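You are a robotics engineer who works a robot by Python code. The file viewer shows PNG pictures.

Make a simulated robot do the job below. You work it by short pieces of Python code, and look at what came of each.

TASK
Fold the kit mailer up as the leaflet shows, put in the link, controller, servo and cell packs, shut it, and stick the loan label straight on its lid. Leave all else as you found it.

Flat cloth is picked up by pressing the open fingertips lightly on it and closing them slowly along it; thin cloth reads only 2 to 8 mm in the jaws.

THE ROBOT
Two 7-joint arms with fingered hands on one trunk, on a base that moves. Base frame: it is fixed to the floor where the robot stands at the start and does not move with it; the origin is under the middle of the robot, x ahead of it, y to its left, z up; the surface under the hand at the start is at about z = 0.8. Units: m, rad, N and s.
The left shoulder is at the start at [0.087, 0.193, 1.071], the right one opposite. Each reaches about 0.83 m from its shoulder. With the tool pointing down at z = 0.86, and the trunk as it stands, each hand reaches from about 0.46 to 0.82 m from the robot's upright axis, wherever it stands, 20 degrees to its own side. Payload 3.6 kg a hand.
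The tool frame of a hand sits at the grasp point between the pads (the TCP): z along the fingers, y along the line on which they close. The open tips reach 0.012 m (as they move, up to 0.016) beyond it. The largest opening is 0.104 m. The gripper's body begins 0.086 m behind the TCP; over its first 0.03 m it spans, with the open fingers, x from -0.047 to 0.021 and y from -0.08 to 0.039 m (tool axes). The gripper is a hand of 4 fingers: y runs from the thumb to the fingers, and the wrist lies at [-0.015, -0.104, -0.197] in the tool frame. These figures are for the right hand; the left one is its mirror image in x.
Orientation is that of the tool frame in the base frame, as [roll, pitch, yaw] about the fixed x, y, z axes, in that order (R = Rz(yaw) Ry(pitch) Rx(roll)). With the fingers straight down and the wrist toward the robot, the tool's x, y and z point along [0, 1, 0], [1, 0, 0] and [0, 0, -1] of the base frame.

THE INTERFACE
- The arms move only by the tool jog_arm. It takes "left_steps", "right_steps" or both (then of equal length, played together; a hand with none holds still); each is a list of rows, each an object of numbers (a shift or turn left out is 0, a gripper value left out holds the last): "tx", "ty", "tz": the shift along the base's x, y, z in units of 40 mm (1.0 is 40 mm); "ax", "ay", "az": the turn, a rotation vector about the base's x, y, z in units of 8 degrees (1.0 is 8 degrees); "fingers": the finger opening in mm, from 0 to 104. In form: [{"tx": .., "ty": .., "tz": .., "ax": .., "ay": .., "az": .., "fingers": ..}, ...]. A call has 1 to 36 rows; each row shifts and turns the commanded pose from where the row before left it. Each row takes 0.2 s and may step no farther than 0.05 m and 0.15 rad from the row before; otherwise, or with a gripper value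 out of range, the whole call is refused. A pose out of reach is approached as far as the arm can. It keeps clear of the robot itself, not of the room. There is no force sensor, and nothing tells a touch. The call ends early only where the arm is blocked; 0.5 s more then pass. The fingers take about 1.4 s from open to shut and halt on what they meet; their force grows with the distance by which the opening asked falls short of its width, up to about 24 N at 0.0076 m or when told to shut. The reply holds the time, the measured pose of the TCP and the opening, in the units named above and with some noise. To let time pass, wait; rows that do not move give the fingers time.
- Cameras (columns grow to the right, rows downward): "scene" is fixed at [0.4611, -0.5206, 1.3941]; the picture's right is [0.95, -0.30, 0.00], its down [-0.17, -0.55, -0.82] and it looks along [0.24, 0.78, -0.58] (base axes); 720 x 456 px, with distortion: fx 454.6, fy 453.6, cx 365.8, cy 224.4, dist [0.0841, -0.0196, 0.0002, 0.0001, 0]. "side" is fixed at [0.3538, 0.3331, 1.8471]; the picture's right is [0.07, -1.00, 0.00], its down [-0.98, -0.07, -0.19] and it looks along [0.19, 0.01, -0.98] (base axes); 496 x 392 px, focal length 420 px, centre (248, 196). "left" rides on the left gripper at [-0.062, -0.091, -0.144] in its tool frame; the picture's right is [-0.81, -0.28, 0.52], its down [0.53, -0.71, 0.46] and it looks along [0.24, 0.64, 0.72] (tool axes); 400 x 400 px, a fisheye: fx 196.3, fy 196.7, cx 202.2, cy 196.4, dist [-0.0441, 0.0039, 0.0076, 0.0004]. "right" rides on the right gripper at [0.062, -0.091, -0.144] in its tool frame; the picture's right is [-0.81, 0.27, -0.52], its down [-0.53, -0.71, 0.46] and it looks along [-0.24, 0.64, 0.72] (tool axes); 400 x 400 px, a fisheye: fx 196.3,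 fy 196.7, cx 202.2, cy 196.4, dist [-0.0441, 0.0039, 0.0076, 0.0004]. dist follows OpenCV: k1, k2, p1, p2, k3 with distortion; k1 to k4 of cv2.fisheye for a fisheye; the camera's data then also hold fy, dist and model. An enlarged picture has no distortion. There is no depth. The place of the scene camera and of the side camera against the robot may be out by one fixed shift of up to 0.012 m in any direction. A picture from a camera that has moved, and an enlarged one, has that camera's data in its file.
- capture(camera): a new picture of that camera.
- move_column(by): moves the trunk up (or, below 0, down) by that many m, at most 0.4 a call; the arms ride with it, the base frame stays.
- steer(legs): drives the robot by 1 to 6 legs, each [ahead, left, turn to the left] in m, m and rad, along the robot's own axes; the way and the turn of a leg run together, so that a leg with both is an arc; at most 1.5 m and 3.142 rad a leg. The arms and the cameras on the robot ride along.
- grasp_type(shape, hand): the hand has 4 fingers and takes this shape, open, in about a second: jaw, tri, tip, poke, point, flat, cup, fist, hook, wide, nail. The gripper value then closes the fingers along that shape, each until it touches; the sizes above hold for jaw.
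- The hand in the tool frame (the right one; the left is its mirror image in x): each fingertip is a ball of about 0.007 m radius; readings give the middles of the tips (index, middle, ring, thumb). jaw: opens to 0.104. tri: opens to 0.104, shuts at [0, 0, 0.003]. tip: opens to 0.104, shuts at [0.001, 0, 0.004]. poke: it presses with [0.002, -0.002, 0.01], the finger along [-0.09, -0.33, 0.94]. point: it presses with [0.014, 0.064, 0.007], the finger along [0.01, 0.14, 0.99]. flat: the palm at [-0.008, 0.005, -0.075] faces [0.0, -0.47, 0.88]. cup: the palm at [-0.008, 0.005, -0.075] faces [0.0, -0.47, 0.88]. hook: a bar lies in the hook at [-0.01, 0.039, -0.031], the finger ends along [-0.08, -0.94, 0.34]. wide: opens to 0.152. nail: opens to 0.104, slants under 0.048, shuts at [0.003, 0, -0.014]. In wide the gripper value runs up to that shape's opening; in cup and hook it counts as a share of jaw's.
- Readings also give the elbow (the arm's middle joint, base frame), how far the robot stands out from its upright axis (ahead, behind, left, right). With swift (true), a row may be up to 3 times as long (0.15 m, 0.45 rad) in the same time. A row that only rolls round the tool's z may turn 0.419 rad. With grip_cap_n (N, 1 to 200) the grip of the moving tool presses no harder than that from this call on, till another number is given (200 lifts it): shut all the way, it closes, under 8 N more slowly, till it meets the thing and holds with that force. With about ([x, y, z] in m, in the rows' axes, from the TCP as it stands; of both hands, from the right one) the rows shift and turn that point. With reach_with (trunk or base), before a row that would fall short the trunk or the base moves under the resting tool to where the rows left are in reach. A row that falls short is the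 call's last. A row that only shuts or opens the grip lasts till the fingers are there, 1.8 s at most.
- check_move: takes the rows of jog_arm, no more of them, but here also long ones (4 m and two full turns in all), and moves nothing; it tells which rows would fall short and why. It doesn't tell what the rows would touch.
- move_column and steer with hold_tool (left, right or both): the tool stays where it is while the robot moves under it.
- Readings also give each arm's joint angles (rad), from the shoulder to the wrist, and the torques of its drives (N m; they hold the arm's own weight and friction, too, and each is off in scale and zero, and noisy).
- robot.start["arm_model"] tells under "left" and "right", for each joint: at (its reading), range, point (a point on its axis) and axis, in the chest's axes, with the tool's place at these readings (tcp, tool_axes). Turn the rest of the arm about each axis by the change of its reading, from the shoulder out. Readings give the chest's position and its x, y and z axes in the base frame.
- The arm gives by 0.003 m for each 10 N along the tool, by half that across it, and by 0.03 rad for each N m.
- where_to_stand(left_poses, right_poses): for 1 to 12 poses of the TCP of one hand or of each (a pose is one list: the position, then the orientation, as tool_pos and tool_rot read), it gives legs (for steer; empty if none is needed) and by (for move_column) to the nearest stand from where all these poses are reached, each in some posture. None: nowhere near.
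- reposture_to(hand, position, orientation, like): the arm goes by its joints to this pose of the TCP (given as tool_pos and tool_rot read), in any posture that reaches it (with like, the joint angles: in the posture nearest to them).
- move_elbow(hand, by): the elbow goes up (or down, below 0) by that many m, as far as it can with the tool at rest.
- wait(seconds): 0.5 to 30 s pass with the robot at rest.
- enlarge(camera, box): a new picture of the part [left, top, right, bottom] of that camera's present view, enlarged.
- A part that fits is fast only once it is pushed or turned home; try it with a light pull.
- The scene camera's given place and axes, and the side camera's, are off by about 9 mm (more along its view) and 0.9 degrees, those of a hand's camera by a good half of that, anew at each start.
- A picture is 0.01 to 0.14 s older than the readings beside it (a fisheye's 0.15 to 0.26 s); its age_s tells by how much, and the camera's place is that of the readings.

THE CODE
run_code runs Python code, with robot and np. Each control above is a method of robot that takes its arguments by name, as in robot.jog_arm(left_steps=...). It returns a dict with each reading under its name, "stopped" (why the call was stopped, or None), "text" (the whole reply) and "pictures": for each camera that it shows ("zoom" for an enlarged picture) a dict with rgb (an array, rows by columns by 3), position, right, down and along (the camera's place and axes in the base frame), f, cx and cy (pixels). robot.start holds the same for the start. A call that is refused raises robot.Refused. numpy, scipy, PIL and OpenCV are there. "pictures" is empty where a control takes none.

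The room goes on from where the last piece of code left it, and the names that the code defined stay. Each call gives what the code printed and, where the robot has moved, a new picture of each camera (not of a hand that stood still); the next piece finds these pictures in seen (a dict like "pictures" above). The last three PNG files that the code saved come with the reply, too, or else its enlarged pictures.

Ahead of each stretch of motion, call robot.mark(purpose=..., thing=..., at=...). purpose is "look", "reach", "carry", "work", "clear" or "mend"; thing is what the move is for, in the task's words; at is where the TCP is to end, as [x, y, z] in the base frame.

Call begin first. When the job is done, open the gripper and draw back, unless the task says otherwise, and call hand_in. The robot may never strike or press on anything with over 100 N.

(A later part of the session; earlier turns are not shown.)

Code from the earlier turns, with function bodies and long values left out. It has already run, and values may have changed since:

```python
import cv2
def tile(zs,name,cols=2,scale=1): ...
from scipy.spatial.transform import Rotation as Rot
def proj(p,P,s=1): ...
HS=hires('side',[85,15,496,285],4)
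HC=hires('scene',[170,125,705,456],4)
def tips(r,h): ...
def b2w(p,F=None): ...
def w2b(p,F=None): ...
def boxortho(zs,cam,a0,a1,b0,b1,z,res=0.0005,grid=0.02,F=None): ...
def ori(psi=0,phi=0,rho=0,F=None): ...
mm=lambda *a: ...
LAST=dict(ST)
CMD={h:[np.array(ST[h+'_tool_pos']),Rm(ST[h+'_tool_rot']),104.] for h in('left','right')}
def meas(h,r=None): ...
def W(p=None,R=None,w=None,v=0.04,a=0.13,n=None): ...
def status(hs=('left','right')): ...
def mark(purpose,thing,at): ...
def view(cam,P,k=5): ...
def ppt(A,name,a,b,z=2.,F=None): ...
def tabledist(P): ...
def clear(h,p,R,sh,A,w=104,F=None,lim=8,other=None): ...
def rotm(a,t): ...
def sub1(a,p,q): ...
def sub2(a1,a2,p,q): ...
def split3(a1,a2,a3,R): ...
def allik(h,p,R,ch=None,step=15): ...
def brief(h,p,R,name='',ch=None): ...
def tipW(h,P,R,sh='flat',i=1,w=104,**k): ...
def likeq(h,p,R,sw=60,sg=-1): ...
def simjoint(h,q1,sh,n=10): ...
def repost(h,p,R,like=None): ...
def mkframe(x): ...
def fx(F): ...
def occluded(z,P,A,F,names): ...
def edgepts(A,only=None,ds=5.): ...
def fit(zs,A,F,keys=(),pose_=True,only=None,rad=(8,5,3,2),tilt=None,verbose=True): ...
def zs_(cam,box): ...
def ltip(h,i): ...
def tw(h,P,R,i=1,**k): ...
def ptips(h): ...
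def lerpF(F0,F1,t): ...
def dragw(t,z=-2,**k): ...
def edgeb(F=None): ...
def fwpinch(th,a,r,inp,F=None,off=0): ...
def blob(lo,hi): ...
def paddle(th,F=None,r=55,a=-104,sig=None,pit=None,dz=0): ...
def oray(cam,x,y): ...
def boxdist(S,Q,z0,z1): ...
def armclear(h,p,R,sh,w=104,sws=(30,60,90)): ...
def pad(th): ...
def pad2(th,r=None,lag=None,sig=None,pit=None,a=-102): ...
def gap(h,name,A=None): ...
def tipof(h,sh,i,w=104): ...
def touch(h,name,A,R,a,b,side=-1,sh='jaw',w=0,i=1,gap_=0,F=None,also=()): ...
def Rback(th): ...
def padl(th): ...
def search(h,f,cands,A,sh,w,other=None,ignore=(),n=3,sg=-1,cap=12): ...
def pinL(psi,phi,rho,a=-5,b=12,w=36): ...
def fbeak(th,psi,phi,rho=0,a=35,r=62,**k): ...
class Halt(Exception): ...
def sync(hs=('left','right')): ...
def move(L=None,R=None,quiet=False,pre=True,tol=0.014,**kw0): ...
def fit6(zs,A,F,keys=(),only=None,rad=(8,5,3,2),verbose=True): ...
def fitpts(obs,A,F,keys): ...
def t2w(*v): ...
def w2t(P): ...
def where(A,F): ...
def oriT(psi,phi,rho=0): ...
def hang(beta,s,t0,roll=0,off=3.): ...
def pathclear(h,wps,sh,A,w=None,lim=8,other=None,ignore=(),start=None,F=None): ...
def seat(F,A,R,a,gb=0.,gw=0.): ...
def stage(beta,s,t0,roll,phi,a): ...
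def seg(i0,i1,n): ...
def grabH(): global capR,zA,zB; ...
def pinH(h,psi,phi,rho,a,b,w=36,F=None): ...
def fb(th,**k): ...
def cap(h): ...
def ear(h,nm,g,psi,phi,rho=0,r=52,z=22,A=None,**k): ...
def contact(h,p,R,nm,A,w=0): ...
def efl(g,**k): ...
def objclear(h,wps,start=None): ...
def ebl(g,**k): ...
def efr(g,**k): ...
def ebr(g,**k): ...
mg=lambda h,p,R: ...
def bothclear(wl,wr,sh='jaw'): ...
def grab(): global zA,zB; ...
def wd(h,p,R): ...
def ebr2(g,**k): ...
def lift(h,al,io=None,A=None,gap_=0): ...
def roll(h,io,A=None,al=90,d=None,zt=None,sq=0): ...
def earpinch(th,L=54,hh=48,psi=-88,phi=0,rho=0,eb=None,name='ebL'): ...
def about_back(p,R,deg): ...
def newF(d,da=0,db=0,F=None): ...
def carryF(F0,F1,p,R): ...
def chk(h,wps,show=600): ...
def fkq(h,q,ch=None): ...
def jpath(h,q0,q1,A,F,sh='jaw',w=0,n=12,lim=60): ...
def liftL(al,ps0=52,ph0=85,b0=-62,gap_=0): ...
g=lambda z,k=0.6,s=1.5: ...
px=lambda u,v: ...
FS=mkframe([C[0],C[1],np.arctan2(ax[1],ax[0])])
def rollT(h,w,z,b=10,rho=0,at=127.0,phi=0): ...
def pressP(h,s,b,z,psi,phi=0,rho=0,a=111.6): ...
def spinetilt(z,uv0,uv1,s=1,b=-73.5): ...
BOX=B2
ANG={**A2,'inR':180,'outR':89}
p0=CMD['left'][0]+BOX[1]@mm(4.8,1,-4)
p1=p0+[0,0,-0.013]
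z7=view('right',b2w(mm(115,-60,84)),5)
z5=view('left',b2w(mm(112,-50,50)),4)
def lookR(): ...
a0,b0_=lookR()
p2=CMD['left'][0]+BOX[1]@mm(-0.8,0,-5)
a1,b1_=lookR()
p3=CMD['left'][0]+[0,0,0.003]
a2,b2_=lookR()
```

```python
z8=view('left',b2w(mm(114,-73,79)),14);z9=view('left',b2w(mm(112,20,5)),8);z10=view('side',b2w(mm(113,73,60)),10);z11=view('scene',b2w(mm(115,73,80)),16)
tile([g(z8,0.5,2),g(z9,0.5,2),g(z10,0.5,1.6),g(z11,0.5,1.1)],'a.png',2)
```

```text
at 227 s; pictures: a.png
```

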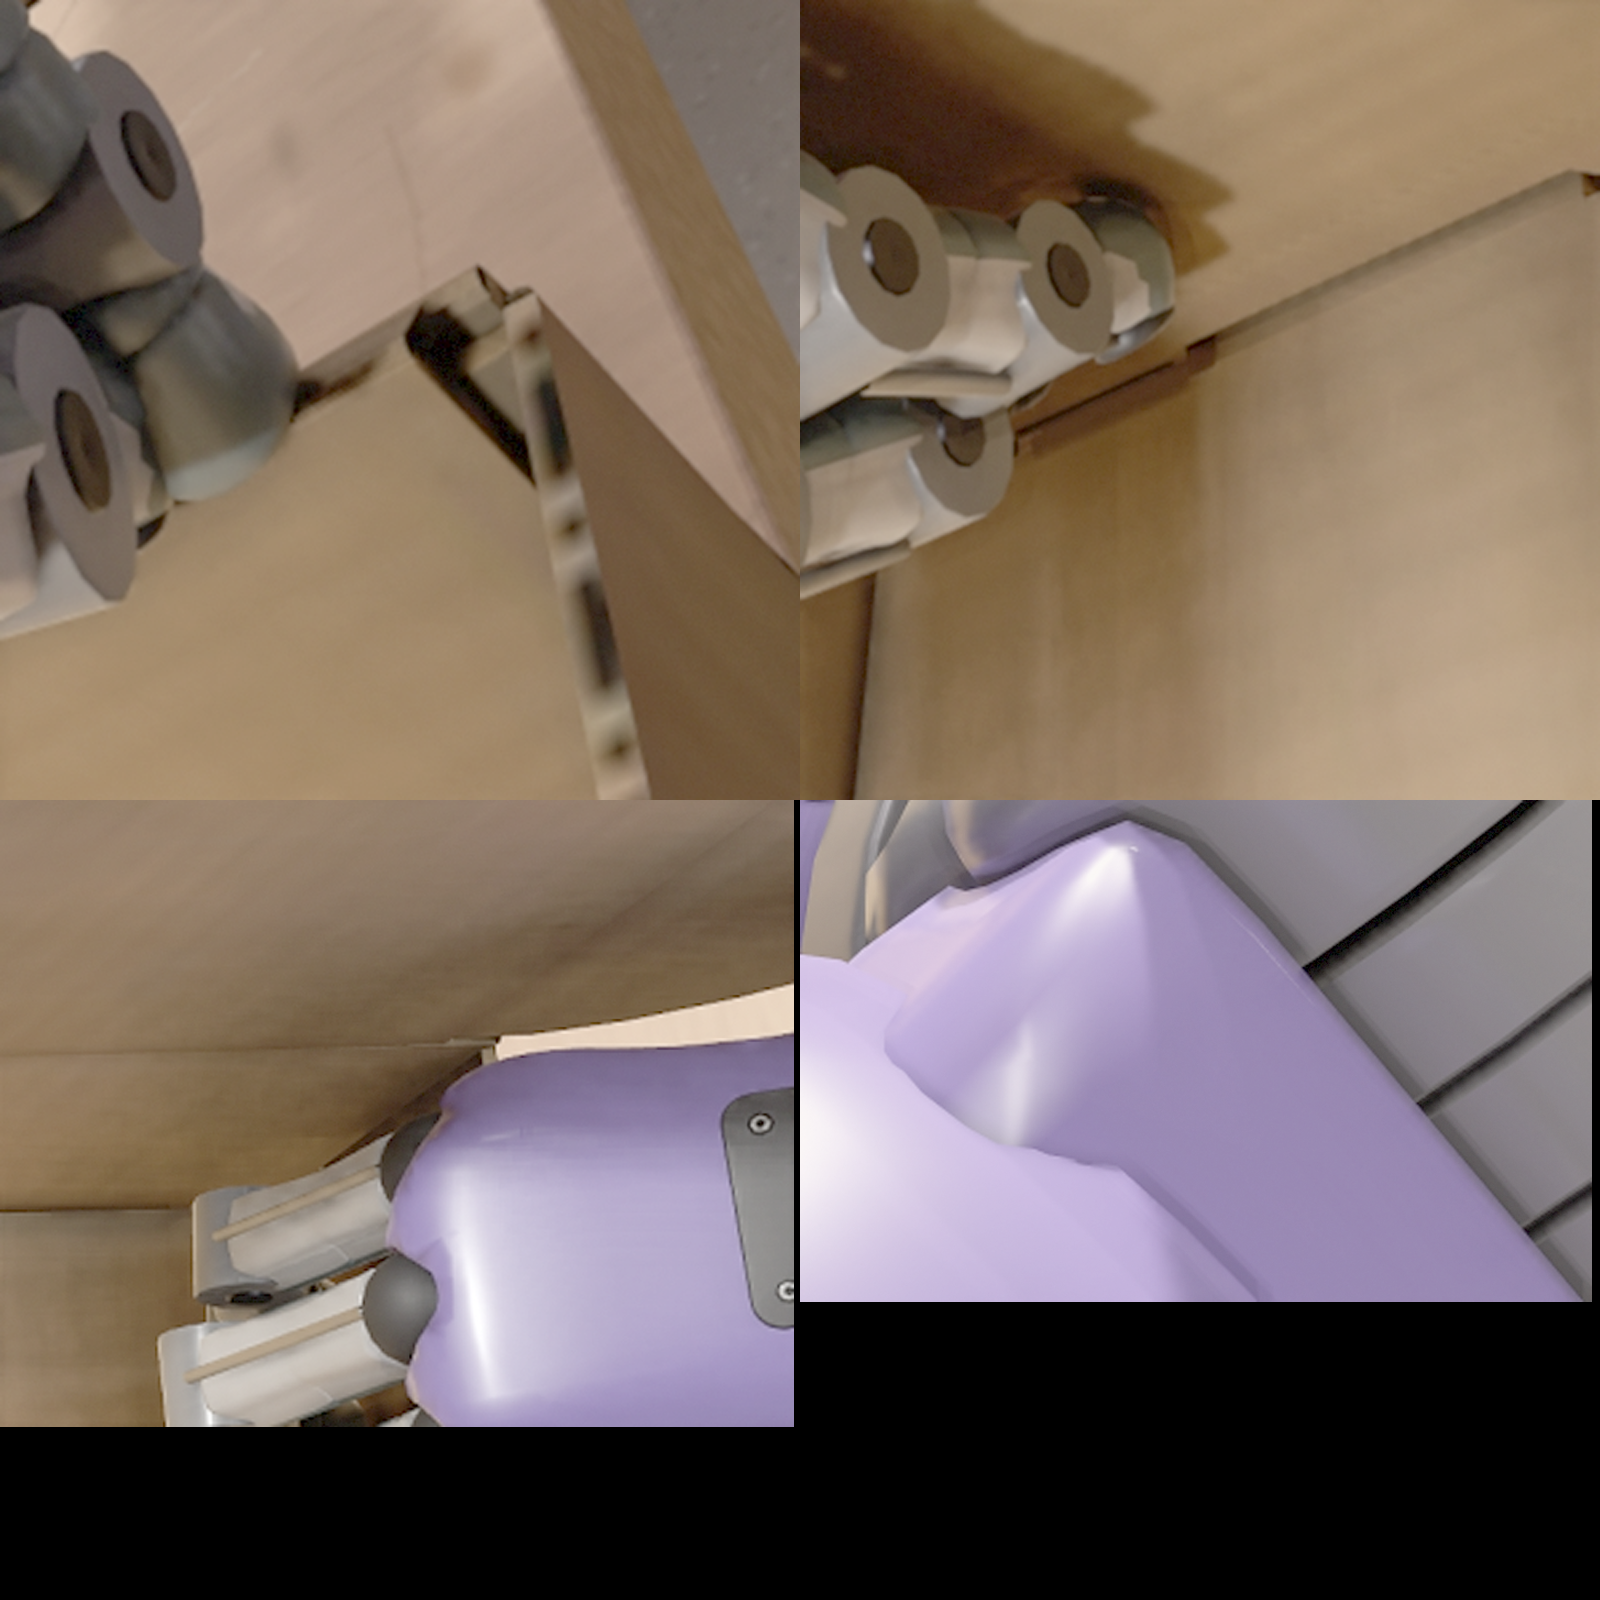

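```python
def section(t,s=1,al=90.,foot=112.,th=2.5):
    H0=np.array([118,th/2]);u=np.array([np.cos(np.radians(al)),np.sin(np.radians(al))]);H1=H0+78.6*u
    v=np.array([-np.cos(np.radians(t)),np.sin(np.radians(t))]);H2=H1+6.4*v;d=np.array([foot-H2[0],-77.8]);d/=np.linalg.norm(d)
    nn=lambda e:np.array([e[1],-e[0]])*th/2
    return dict(H0=H0,H1=H1,H2=H2,u=u,v=v,d=d,nu=nn(u),nv=nn(v),nd=nn(d))
P3=lambda q,b,s=1:b2w(mm(s*q[0],b,q[1]))
def drawsec(z,t,ref_uv,foot=112.,S=2,s=1,k=0.5):
    im=g(z,k,S).copy();c=section(t,foot=foot);off=np.array(ref_uv)-proj(z,P3(c['H1'],-78,s),S)[0]
    def ln(a,b,col): cv2.line(im,tuple(((proj(z,a,S)[0]+off)*16).astype(int)),tuple(((proj(z,b,S)[0]+off)*16).astype(int)),col,1,cv2.LINE_AA,4)
    for q in (c['H1']+c['nv'],c['H2']+c['nv'],c['H2']+c['nd']): ln(P3(q,-73.5,s),P3(q,-55,s),(0,255,255))
    ln(P3(c['H1']+c['nv'],-73.5,s),P3(c['H2']+c['nv'],-73.5,s),(0,255,255));ln(P3(c['H2']+c['nd'],-73.5,s),P3(c['H2']+c['nd']+c['d']*20,-73,s),(0,255,255))
    for q in (c['nu'],-c['nu']): ln(P3(c['H1']+q,-78,s),P3(c['H1']+q-c['u']*10,-78,s),(255,0,0));ln(P3(c['H1']+q,-78,s),P3(c['H1']+q,-73,s),(255,0,0))
    return im
ims=[drawsec(z8,t,(481,277))[180:520,220:620] for t in (0,12,25)]
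ims+=[drawsec(a2,t,(168,305))[150:490,80:480] for t in (0,12,25)]
tile(ims,'a.png',3,1.6)
```

```text
at 227 s; pictures: a.png
```

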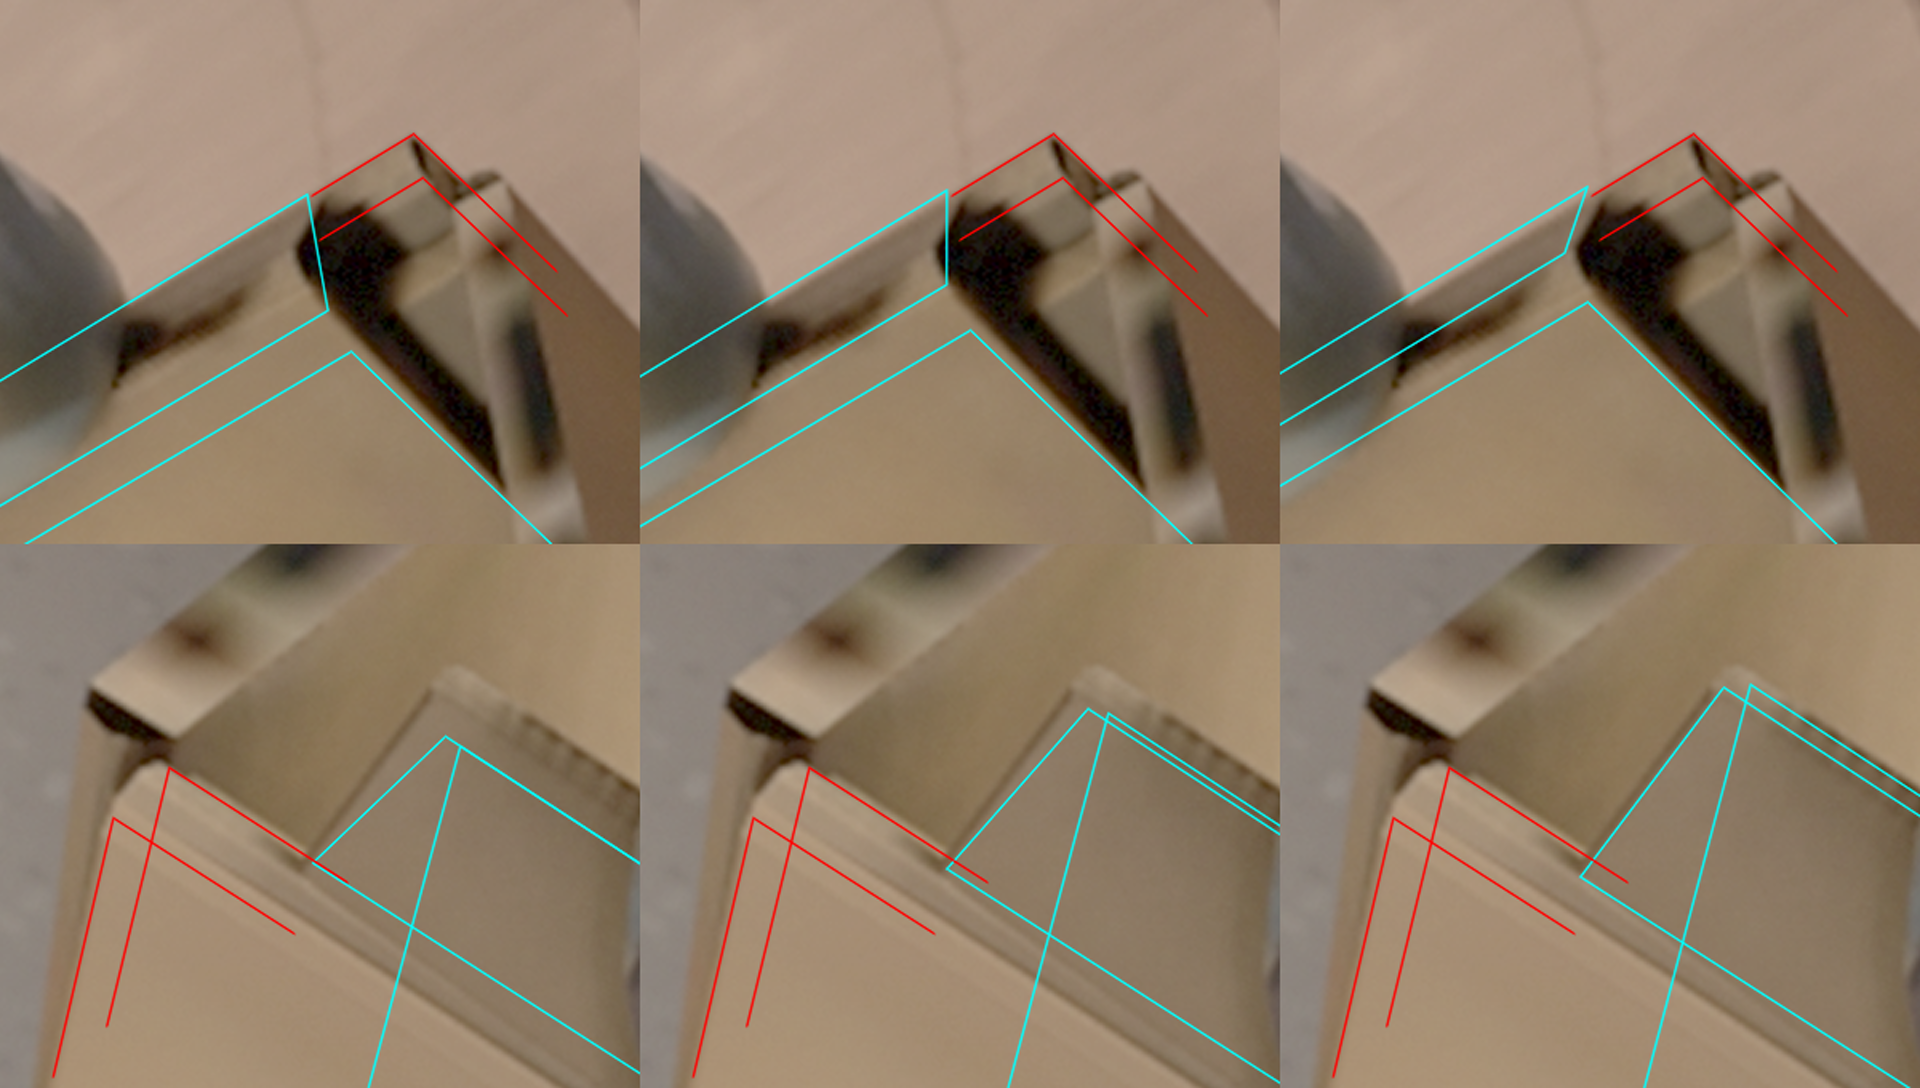

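```python
i1=boxortho(HC,'scene',0.105,0.2,0.07,0.165,0.0025,res=0.0001,grid=0.01,F=FS);i2=boxortho(HS,'side',0.105,0.2,-0.165,-0.07,0.0025,res=0.0001,grid=0.01,F=FS)
tile([i1,i2],'a.png',2)
oth=('right',*meas('right'),'jaw',10)
for psi,phi,rho in[(-60,35,15),(-45,40,10),(-30,45,0),(-70,25,30),(-50,35,25)]:
    R=ori(psi,phi,rho);p,_=touch('left','front',ANG,R,80,-140,-1,'jaw',0,1)
    print(psi,phi,rho,(w2b(p)*1000).round(0),mg('left',p,R),round(wd('left',p,R),2),clear('left',p,R,'jaw',ANG,w=0,lim=8,other=oth))
```

```text
-60 35 15 [  78. -114.   60.] 0.22 0.3 {('front', 2): 0.0, ('front', 12): 4.3}
-45 40 10 [  81. -112.   60.] 0.21 0.3 {('front', 2): 0.0, ('front', 12): 2.8}
-30 45 0 [  85. -107.   61.] 0.27 0.31 {('front', 1): 6.4, ('front', 2): 0.0, ('front', 11): 5.9, ('front', 12): 0.2}
-70 25 30 [  75. -112.   58.] 0.23 0.3 {('front', 2): 0.0}
-50 35 25 [  80. -111.   58.] 0.22 0.3 {('front', 2): 0.0, ('front', 12): 6.7}
at 227 s; pictures: a.png
```

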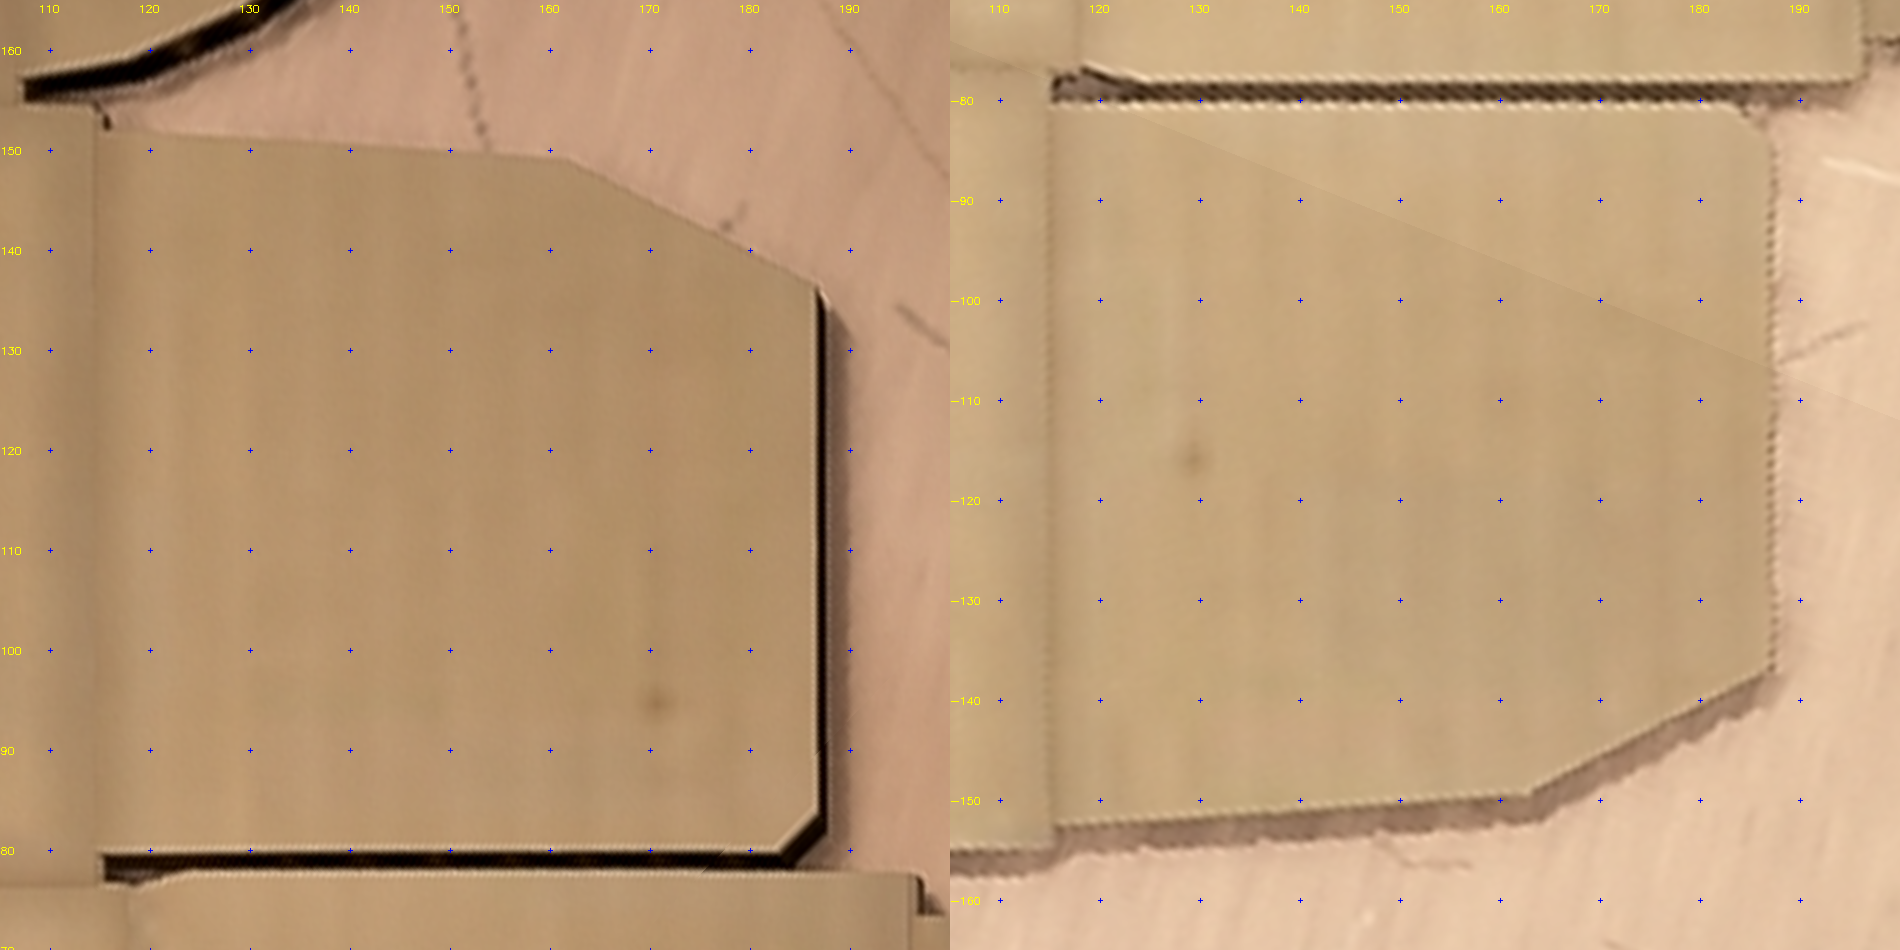

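```python
def earp(name,L,hh,psi=-88,phi=0,rho=8,A=None):
    A=A or ANG;R=ori(psi,phi,rho);c=ppt(A,name,-(115.5+L),(76.5+hh)*(1 if name[1]=='b' else -1),1.25)
    return c-R[:,2]*0.0035,R
pE,RE=earp('efL',42,48)
print(ANG['efL'],ANG['ebL'],(w2b(pE)*1000).round(1),clear('left',pE,RE,'jaw',ANG,w=28,lim=12))
pl=CMD['left'][0]
wl=[W(pl+BOX[1]@mm(-6,0,26),n=2),W(b2w(mm(-30,-45,112)),ori(-88,6,6),w=20),W(b2w(mm(-112,-40,102)),RE,w=30),W(pE+[0,0,0.022],v=0.03),W(pE,w=28,v=0.022)]
c=pathclear('left',wl[1:],'jaw',ANG,lim=12,start=(wl[0]['p'],CMD['left'][1],0.))
mark('reach','kit mailer, left front ear (to draw the front wall upright)',pE)
if c>3:
    move(L=wl,R=[W(CMD['right'][0]+BOX[1]@mm(-1.5,0,0),w=5.5,n=1)],tol=0.02)
    zs=grab();zl=cap('left');zr=cap('right')
    A2,B2,xx=fit(zs+[zl,zr],ANG,BOX,keys=('back','front','lid','efL','ebL'),rad=(5,3,2))
    print((w2b(tips(LAST,'left'),B2)*1000).round(1));print((w2b(tips(LAST,'right'),B2)*1000).round(1))
    a3=view('right',b2w(mm(116,-70,82)),10);s3=view('side',b2w(mm(111,-50,40)),9)
    tile([g(a3,s=2),g(s3,s=2)],'a.png',2)
```

```text
83.30435480150767 85.71491005266954 [-120.1  -38.2   54.9] {}
left worst {}
left box [-120.2  -38.8   53.9] err(box) [-0.1 -0.5 -1. ] rot err [ 0.   0.4 -0.1] w 0.0288 q [ 2.5   0.86 -2.07  1.92  1.95 -0.65 -0.64]
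right box [118.   19.   34.6] err(box) [ 1.7 -0.4 -0.2] rot err [-0.6 -0.2  0.3] w 0.0094 q [ 1.73  0.48 -0.8   1.12  1.58 -1.66 -1.16]
t 229.7 stopped None
fit [556.9 -20.5 -84.9  85.   87.2   0.6  84.1  84.8] ('back', 'front', 'lid', 'efL', 'ebL') med 0.53 {np.str_('ebL'): 92, np.str_('ebR'): 17, np.str_('efL'): 56, np.str_('efR'): 49, np.str_('front'): 146, np.str_('inL'): 94, np.str_('inR'): 41, np.str_('outL'): 53, np.str_('outR'): 33, np.str_('tuck'): 155, np.str_('wingL'): 113, np.str_('wingR'): 29}
[[-100.1  -44.4   48.6]
 [-100.7  -28.4   51. ]
 [-101.9  -11.9   57.5]
 [-143.   -42.    51.4]]
[[105.7  16.4  30.2]
 [104.7  30.6  31.6]
 [104.6  49.6  33.2]
 [124.5  22.4  32.7]]
at 230 s; pictures: scene, left, side, a.png
```

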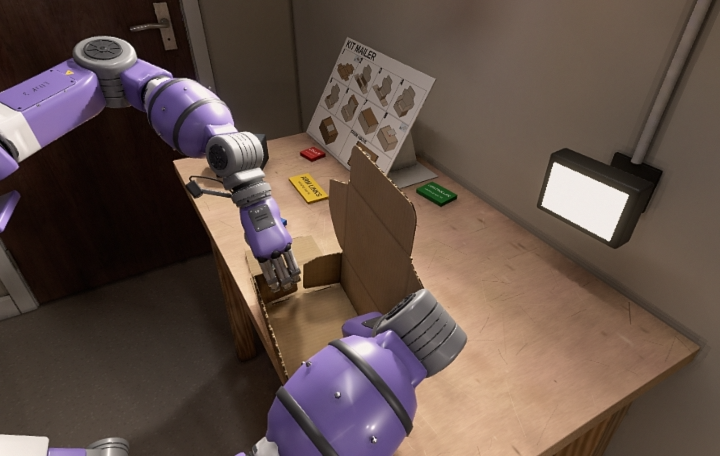

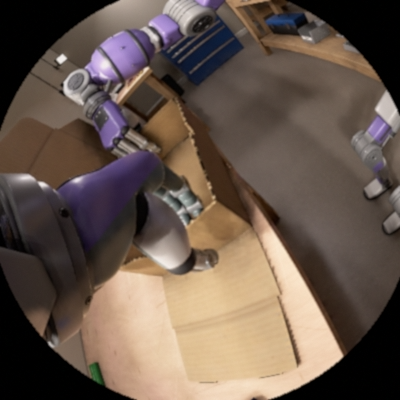

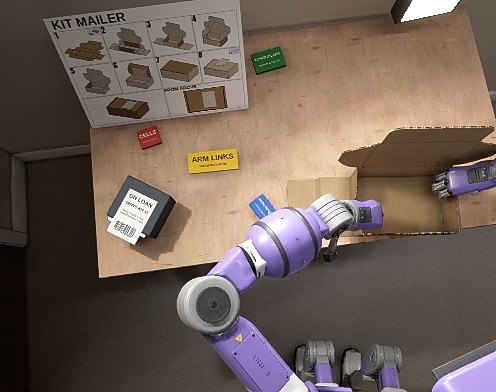

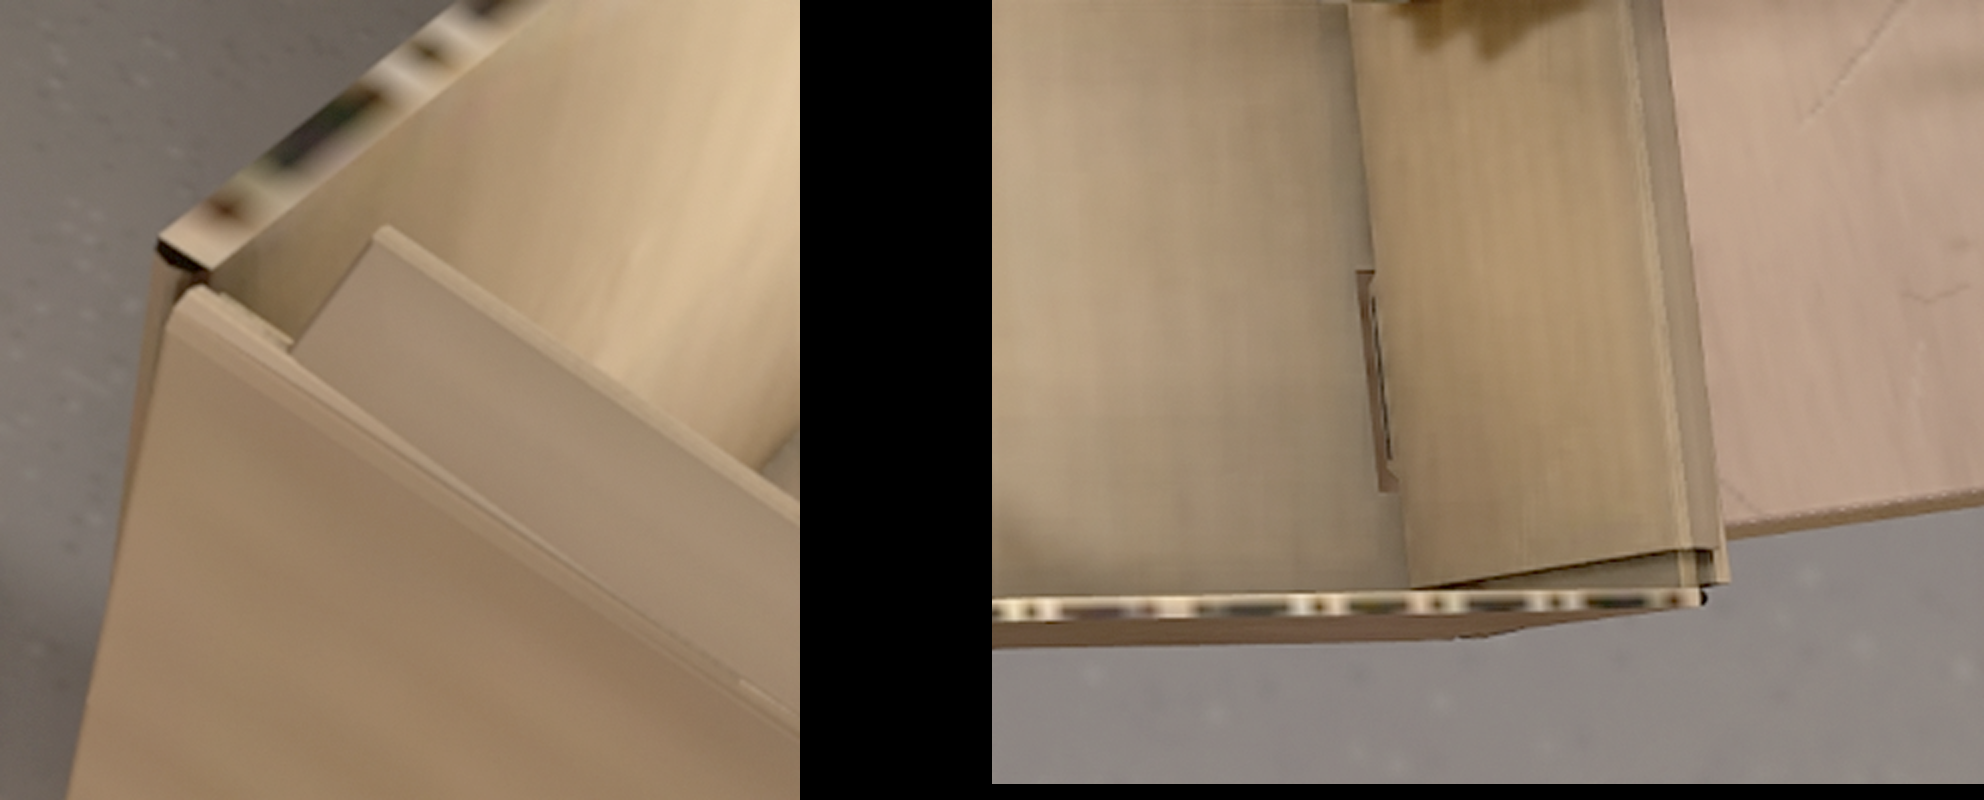

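```python
BOX=B2;ANG={**A2}
def about_wall(p,R,deg,s):
    c=b2w(mm(0,s*76.5,1.25));Q=Rot.from_rotvec(BOX[1][:,0]*np.radians(deg*s)).as_matrix();return c+Q@(p-c),R
pL0,RL0=CMD['left'][0]+BOX[1]@mm(1,0,0),CMD['left'][1].copy()
pa,_=about_wall(pL0,RL0,3.5,-1);pb,_=about_wall(pL0,RL0,7,-1);print((w2b(pb)*1000).round(1))
mark('work','kit mailer, front wall upright',pb)
move(L=[W(pL0,w=0,n=1)],quiet=True);move(L=[W(pa,n=2),W(pb,n=2)])
def see(keys=('back','front','lid')):
    global A2,B2,zs,zl,zr
    zs=grab();zl=cap('left');zr=cap('right')
    A2,B2,xx=fit(zs+[zl,zr],ANG,BOX,keys=keys,rad=(12,8,5,3,2),verbose=False);print('box',(xx[:2]*1000).round(1),np.degrees(xx[2]).round(1),{k:round(float(A2[k]),1) for k in keys})
see()
a3=view('right',b2w(mm(116,-70,82)),10);s3=view('side',b2w(mm(111,-50,40)),9)
tile([g(a3,s=2),g(s3,s=2)],'a.png',2)
```

```text
[-120.3  -34.4   50.2]
left box [-121.7  -37.6   50.7] err(box) [-1.4 -3.2  0.5] rot err [-0.2  0.1 -0.4] w 0.0001 q [ 2.48  0.85 -2.06  1.9   1.96 -0.66 -0.66]
t 231.8 stopped None
box [559.4 -19.1] -85.7 {'back': 86.3, 'front': 86.7, 'lid': -0.6}
at 232 s; pictures: scene, left, side, a.png
```

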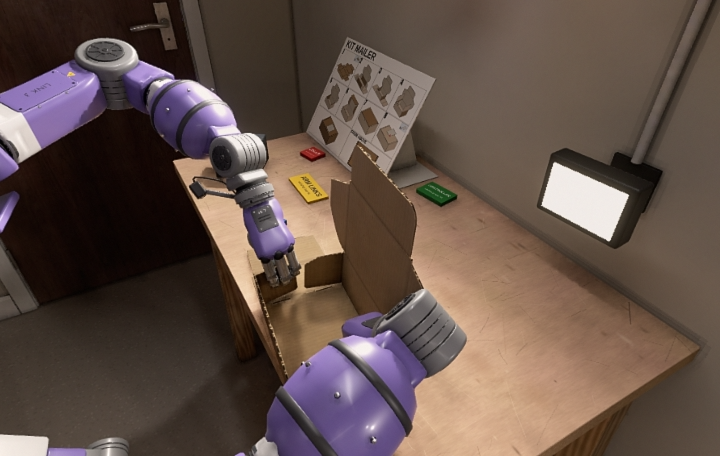

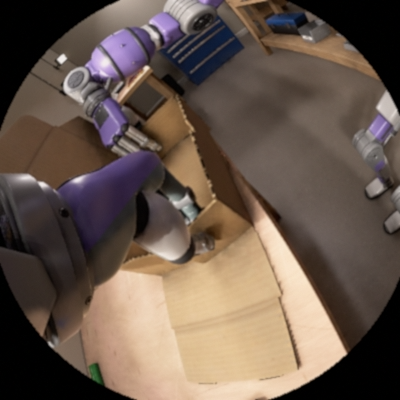

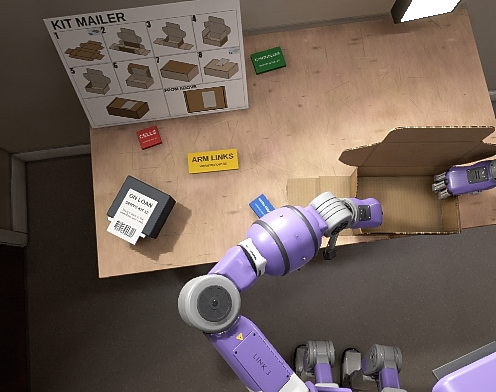

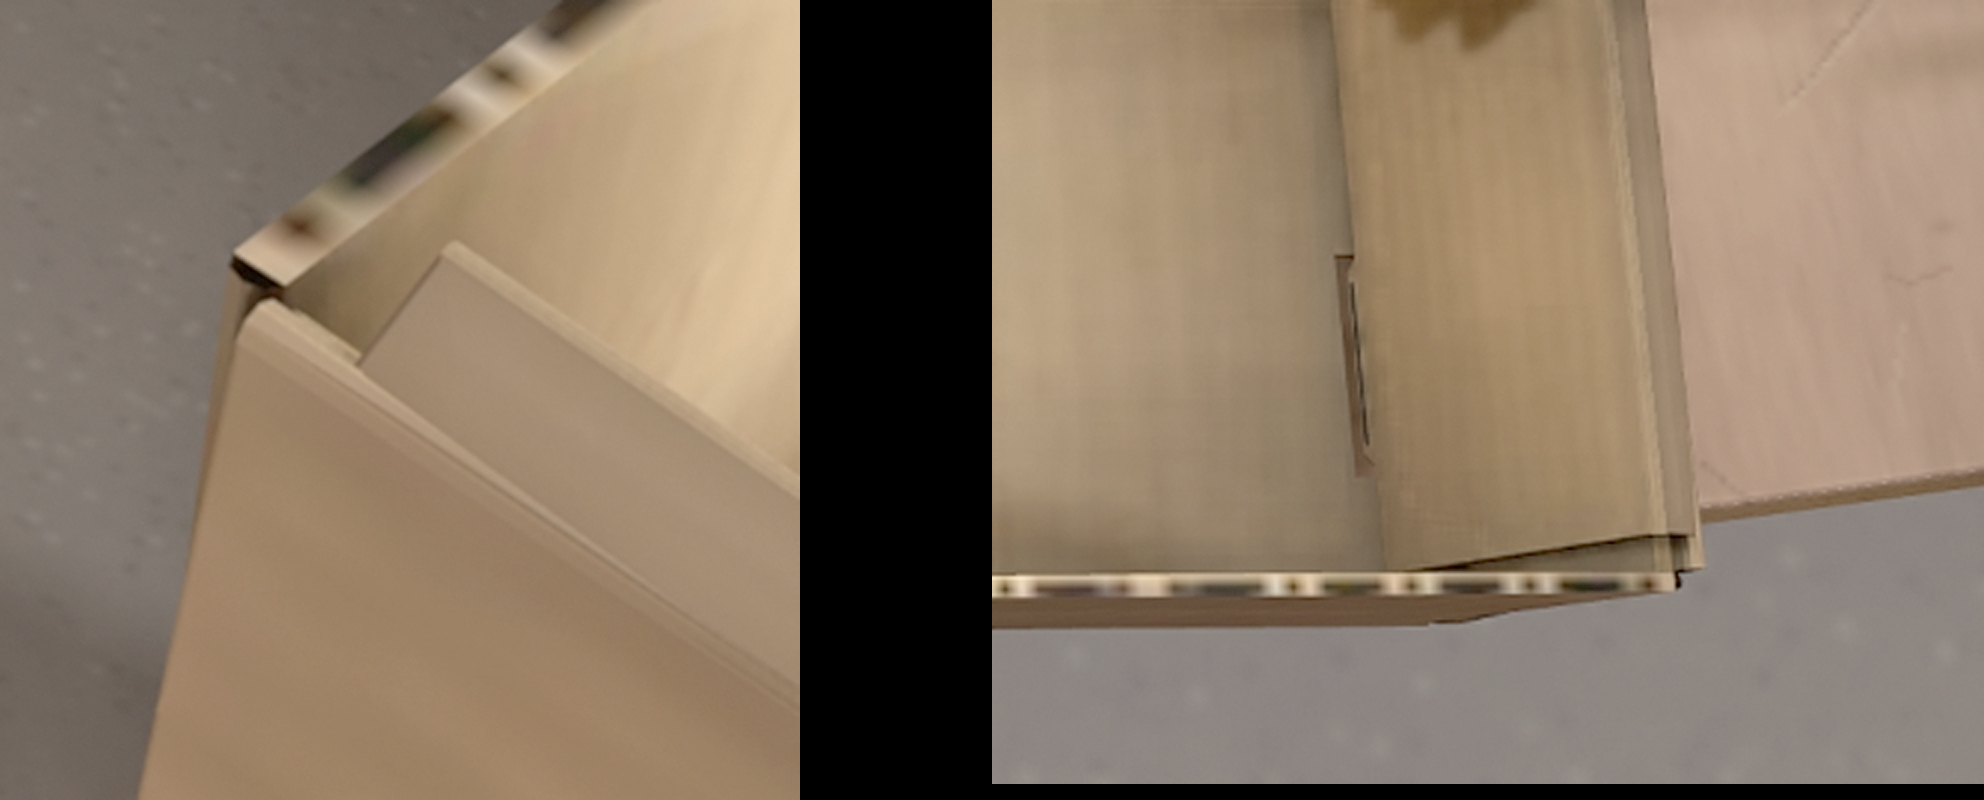

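```python
pc=CMD['left'][0]+BOX[1]@mm(0,2,-6)
move(L=[W(pc,n=3)]);status(('right',));see()
a4=view('right',b2w(mm(116,-70,82)),10);s4=view('side',b2w(mm(111,-50,40)),9)
tile([g(a4,s=2),g(s4,s=2)],'a.png',2)
```

```text
left box [-118.7  -34.8   48.2] err(box) [ 1.6 -2.3  4. ] rot err [ 0.1  0.1 -0.2] w 0.0001 q [ 2.47  0.85 -2.05  1.89  1.96 -0.65 -0.67]
t 232.6 stopped None
right box [115.8  21.2  35. ] err(box) [ 1.9 -0.8  0.2] rot err [-0.6 -0.2  0.2] w 0.0087 q [ 1.73  0.48 -0.8   1.12  1.58 -1.66 -1.16]
t 232.6 stopped None
box [559.1 -19.4] -85.9 {'back': 86.2, 'front': 88.9, 'lid': -0.6}
at 233 s; pictures: scene, side, a.png
```

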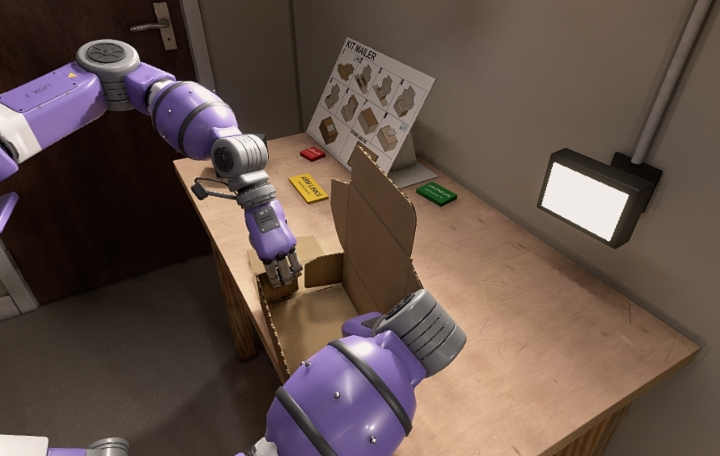

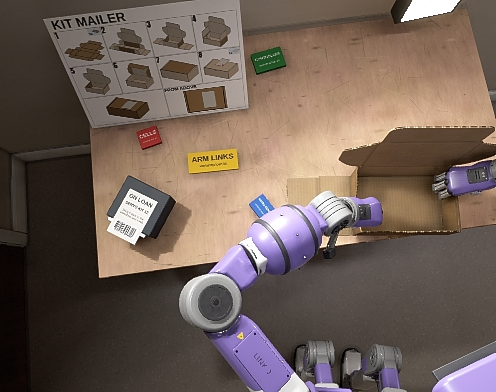

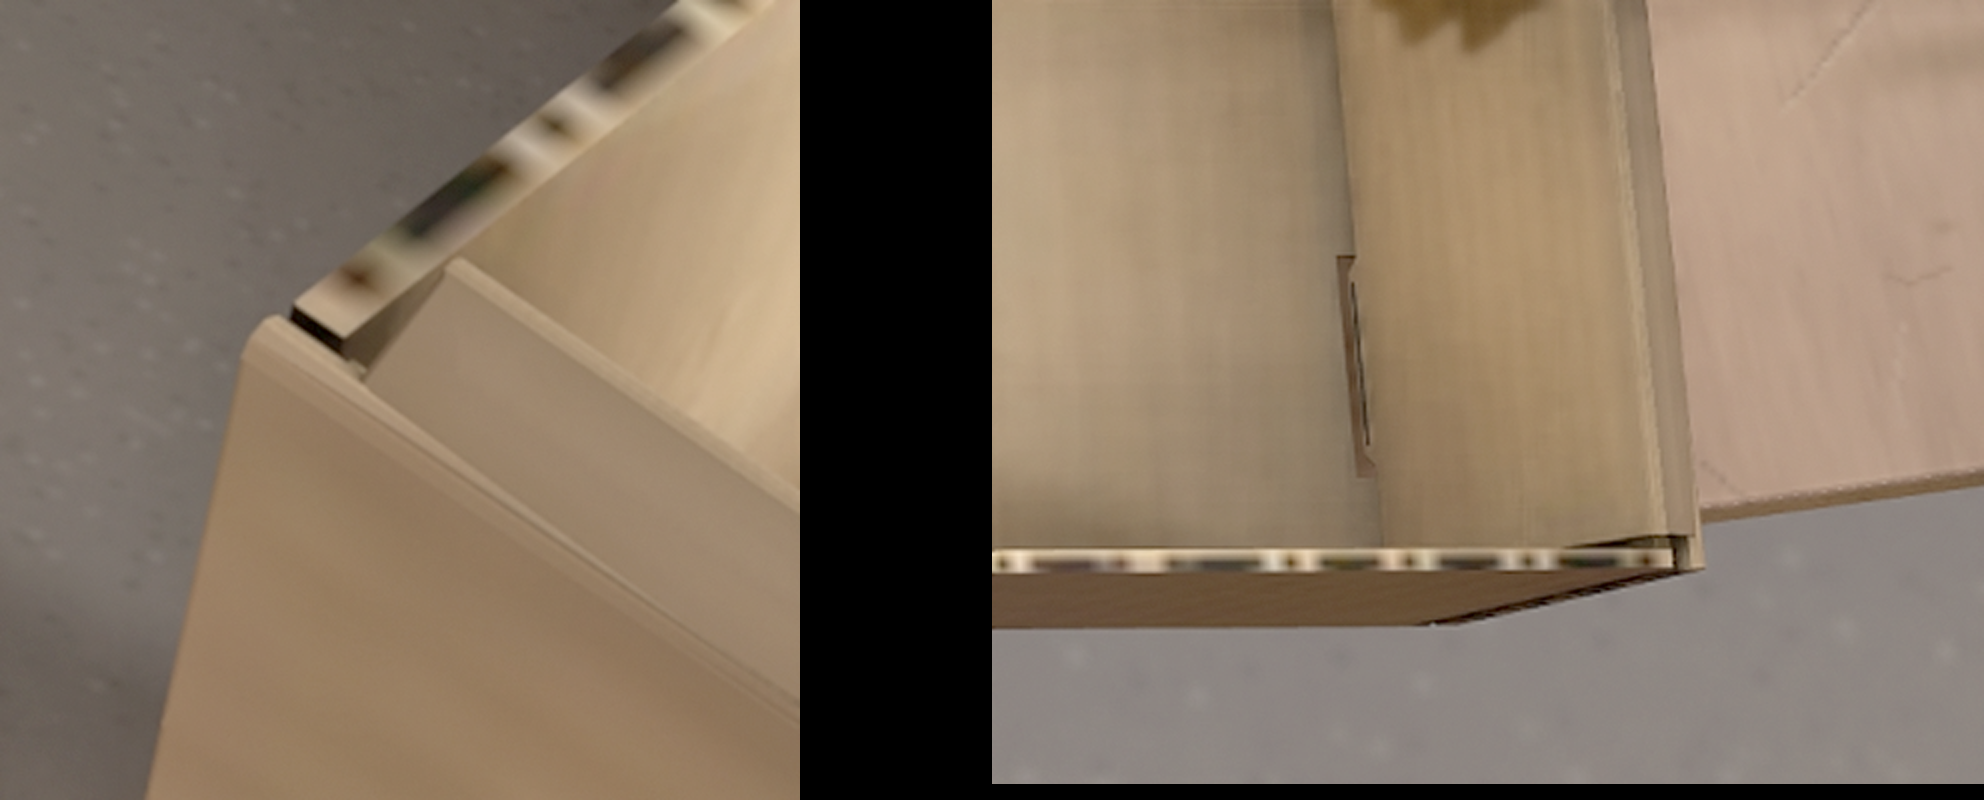

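```python
BOX=B2;ANG={**A2,'efL':86}
pE,RE=earp('ebL',50,48,rho=14)
print((w2b(pE)*1000).round(1),clear('left',pE,RE,'jaw',{**ANG,'back':91},w=26,lim=10))
wl=[W(CMD['left'][0]+BOX[1]@mm(0,0,5),w=26,n=2),W(pE,RE,v=0.035)]
pathclear('left',wl[1:],'jaw',ANG,lim=12,start=(wl[0]['p'],CMD['left'][1],26.))
mark('reach','kit mailer, left back ear',pE)
move(L=wl,quiet=True);move(L=[W(w=0,n=1)],quiet=True)
pb=pE+BOX[1]@mm(0,-6,-10)
mark('work','kit mailer, back wall upright',pb)
move(L=[W(pb,n=4)]);status(('right',));see()
a5=view('right',b2w(mm(116,-70,82)),10);s5=view('side',b2w(mm(111,-50,40)),9)
tile([g(a5,s=2),g(s5,s=2)],'a.png',2)
```

```text
[-119.8   29.1   55.6] {('ebL', 2): 9.3}
left worst {'efL': (10.8, (3,), 0), 'ebL': (9.8, (2,), 1)}
left box [-121.9   22.    44.7] err(box) [-2.1 -1.1 -0.9] rot err [0.  0.3 0.1] w 0.0002 q [ 2.38  0.78 -1.98  1.68  1.99 -0.66 -0.87]
t 237.2 stopped None
right box [116.2  21.5  34.6] err(box) [ 1.7 -0.2 -0.2] rot err [-0.6 -0.2  0.2] w 0.0089 q [ 1.72  0.48 -0.8   1.12  1.58 -1.66 -1.16]
t 237.2 stopped None
box [566.9 -17.4] -89.3 {'back': 86.6, 'front': 89.0, 'lid': -1.2}
at 237 s; pictures: scene, left, side, a.png
```

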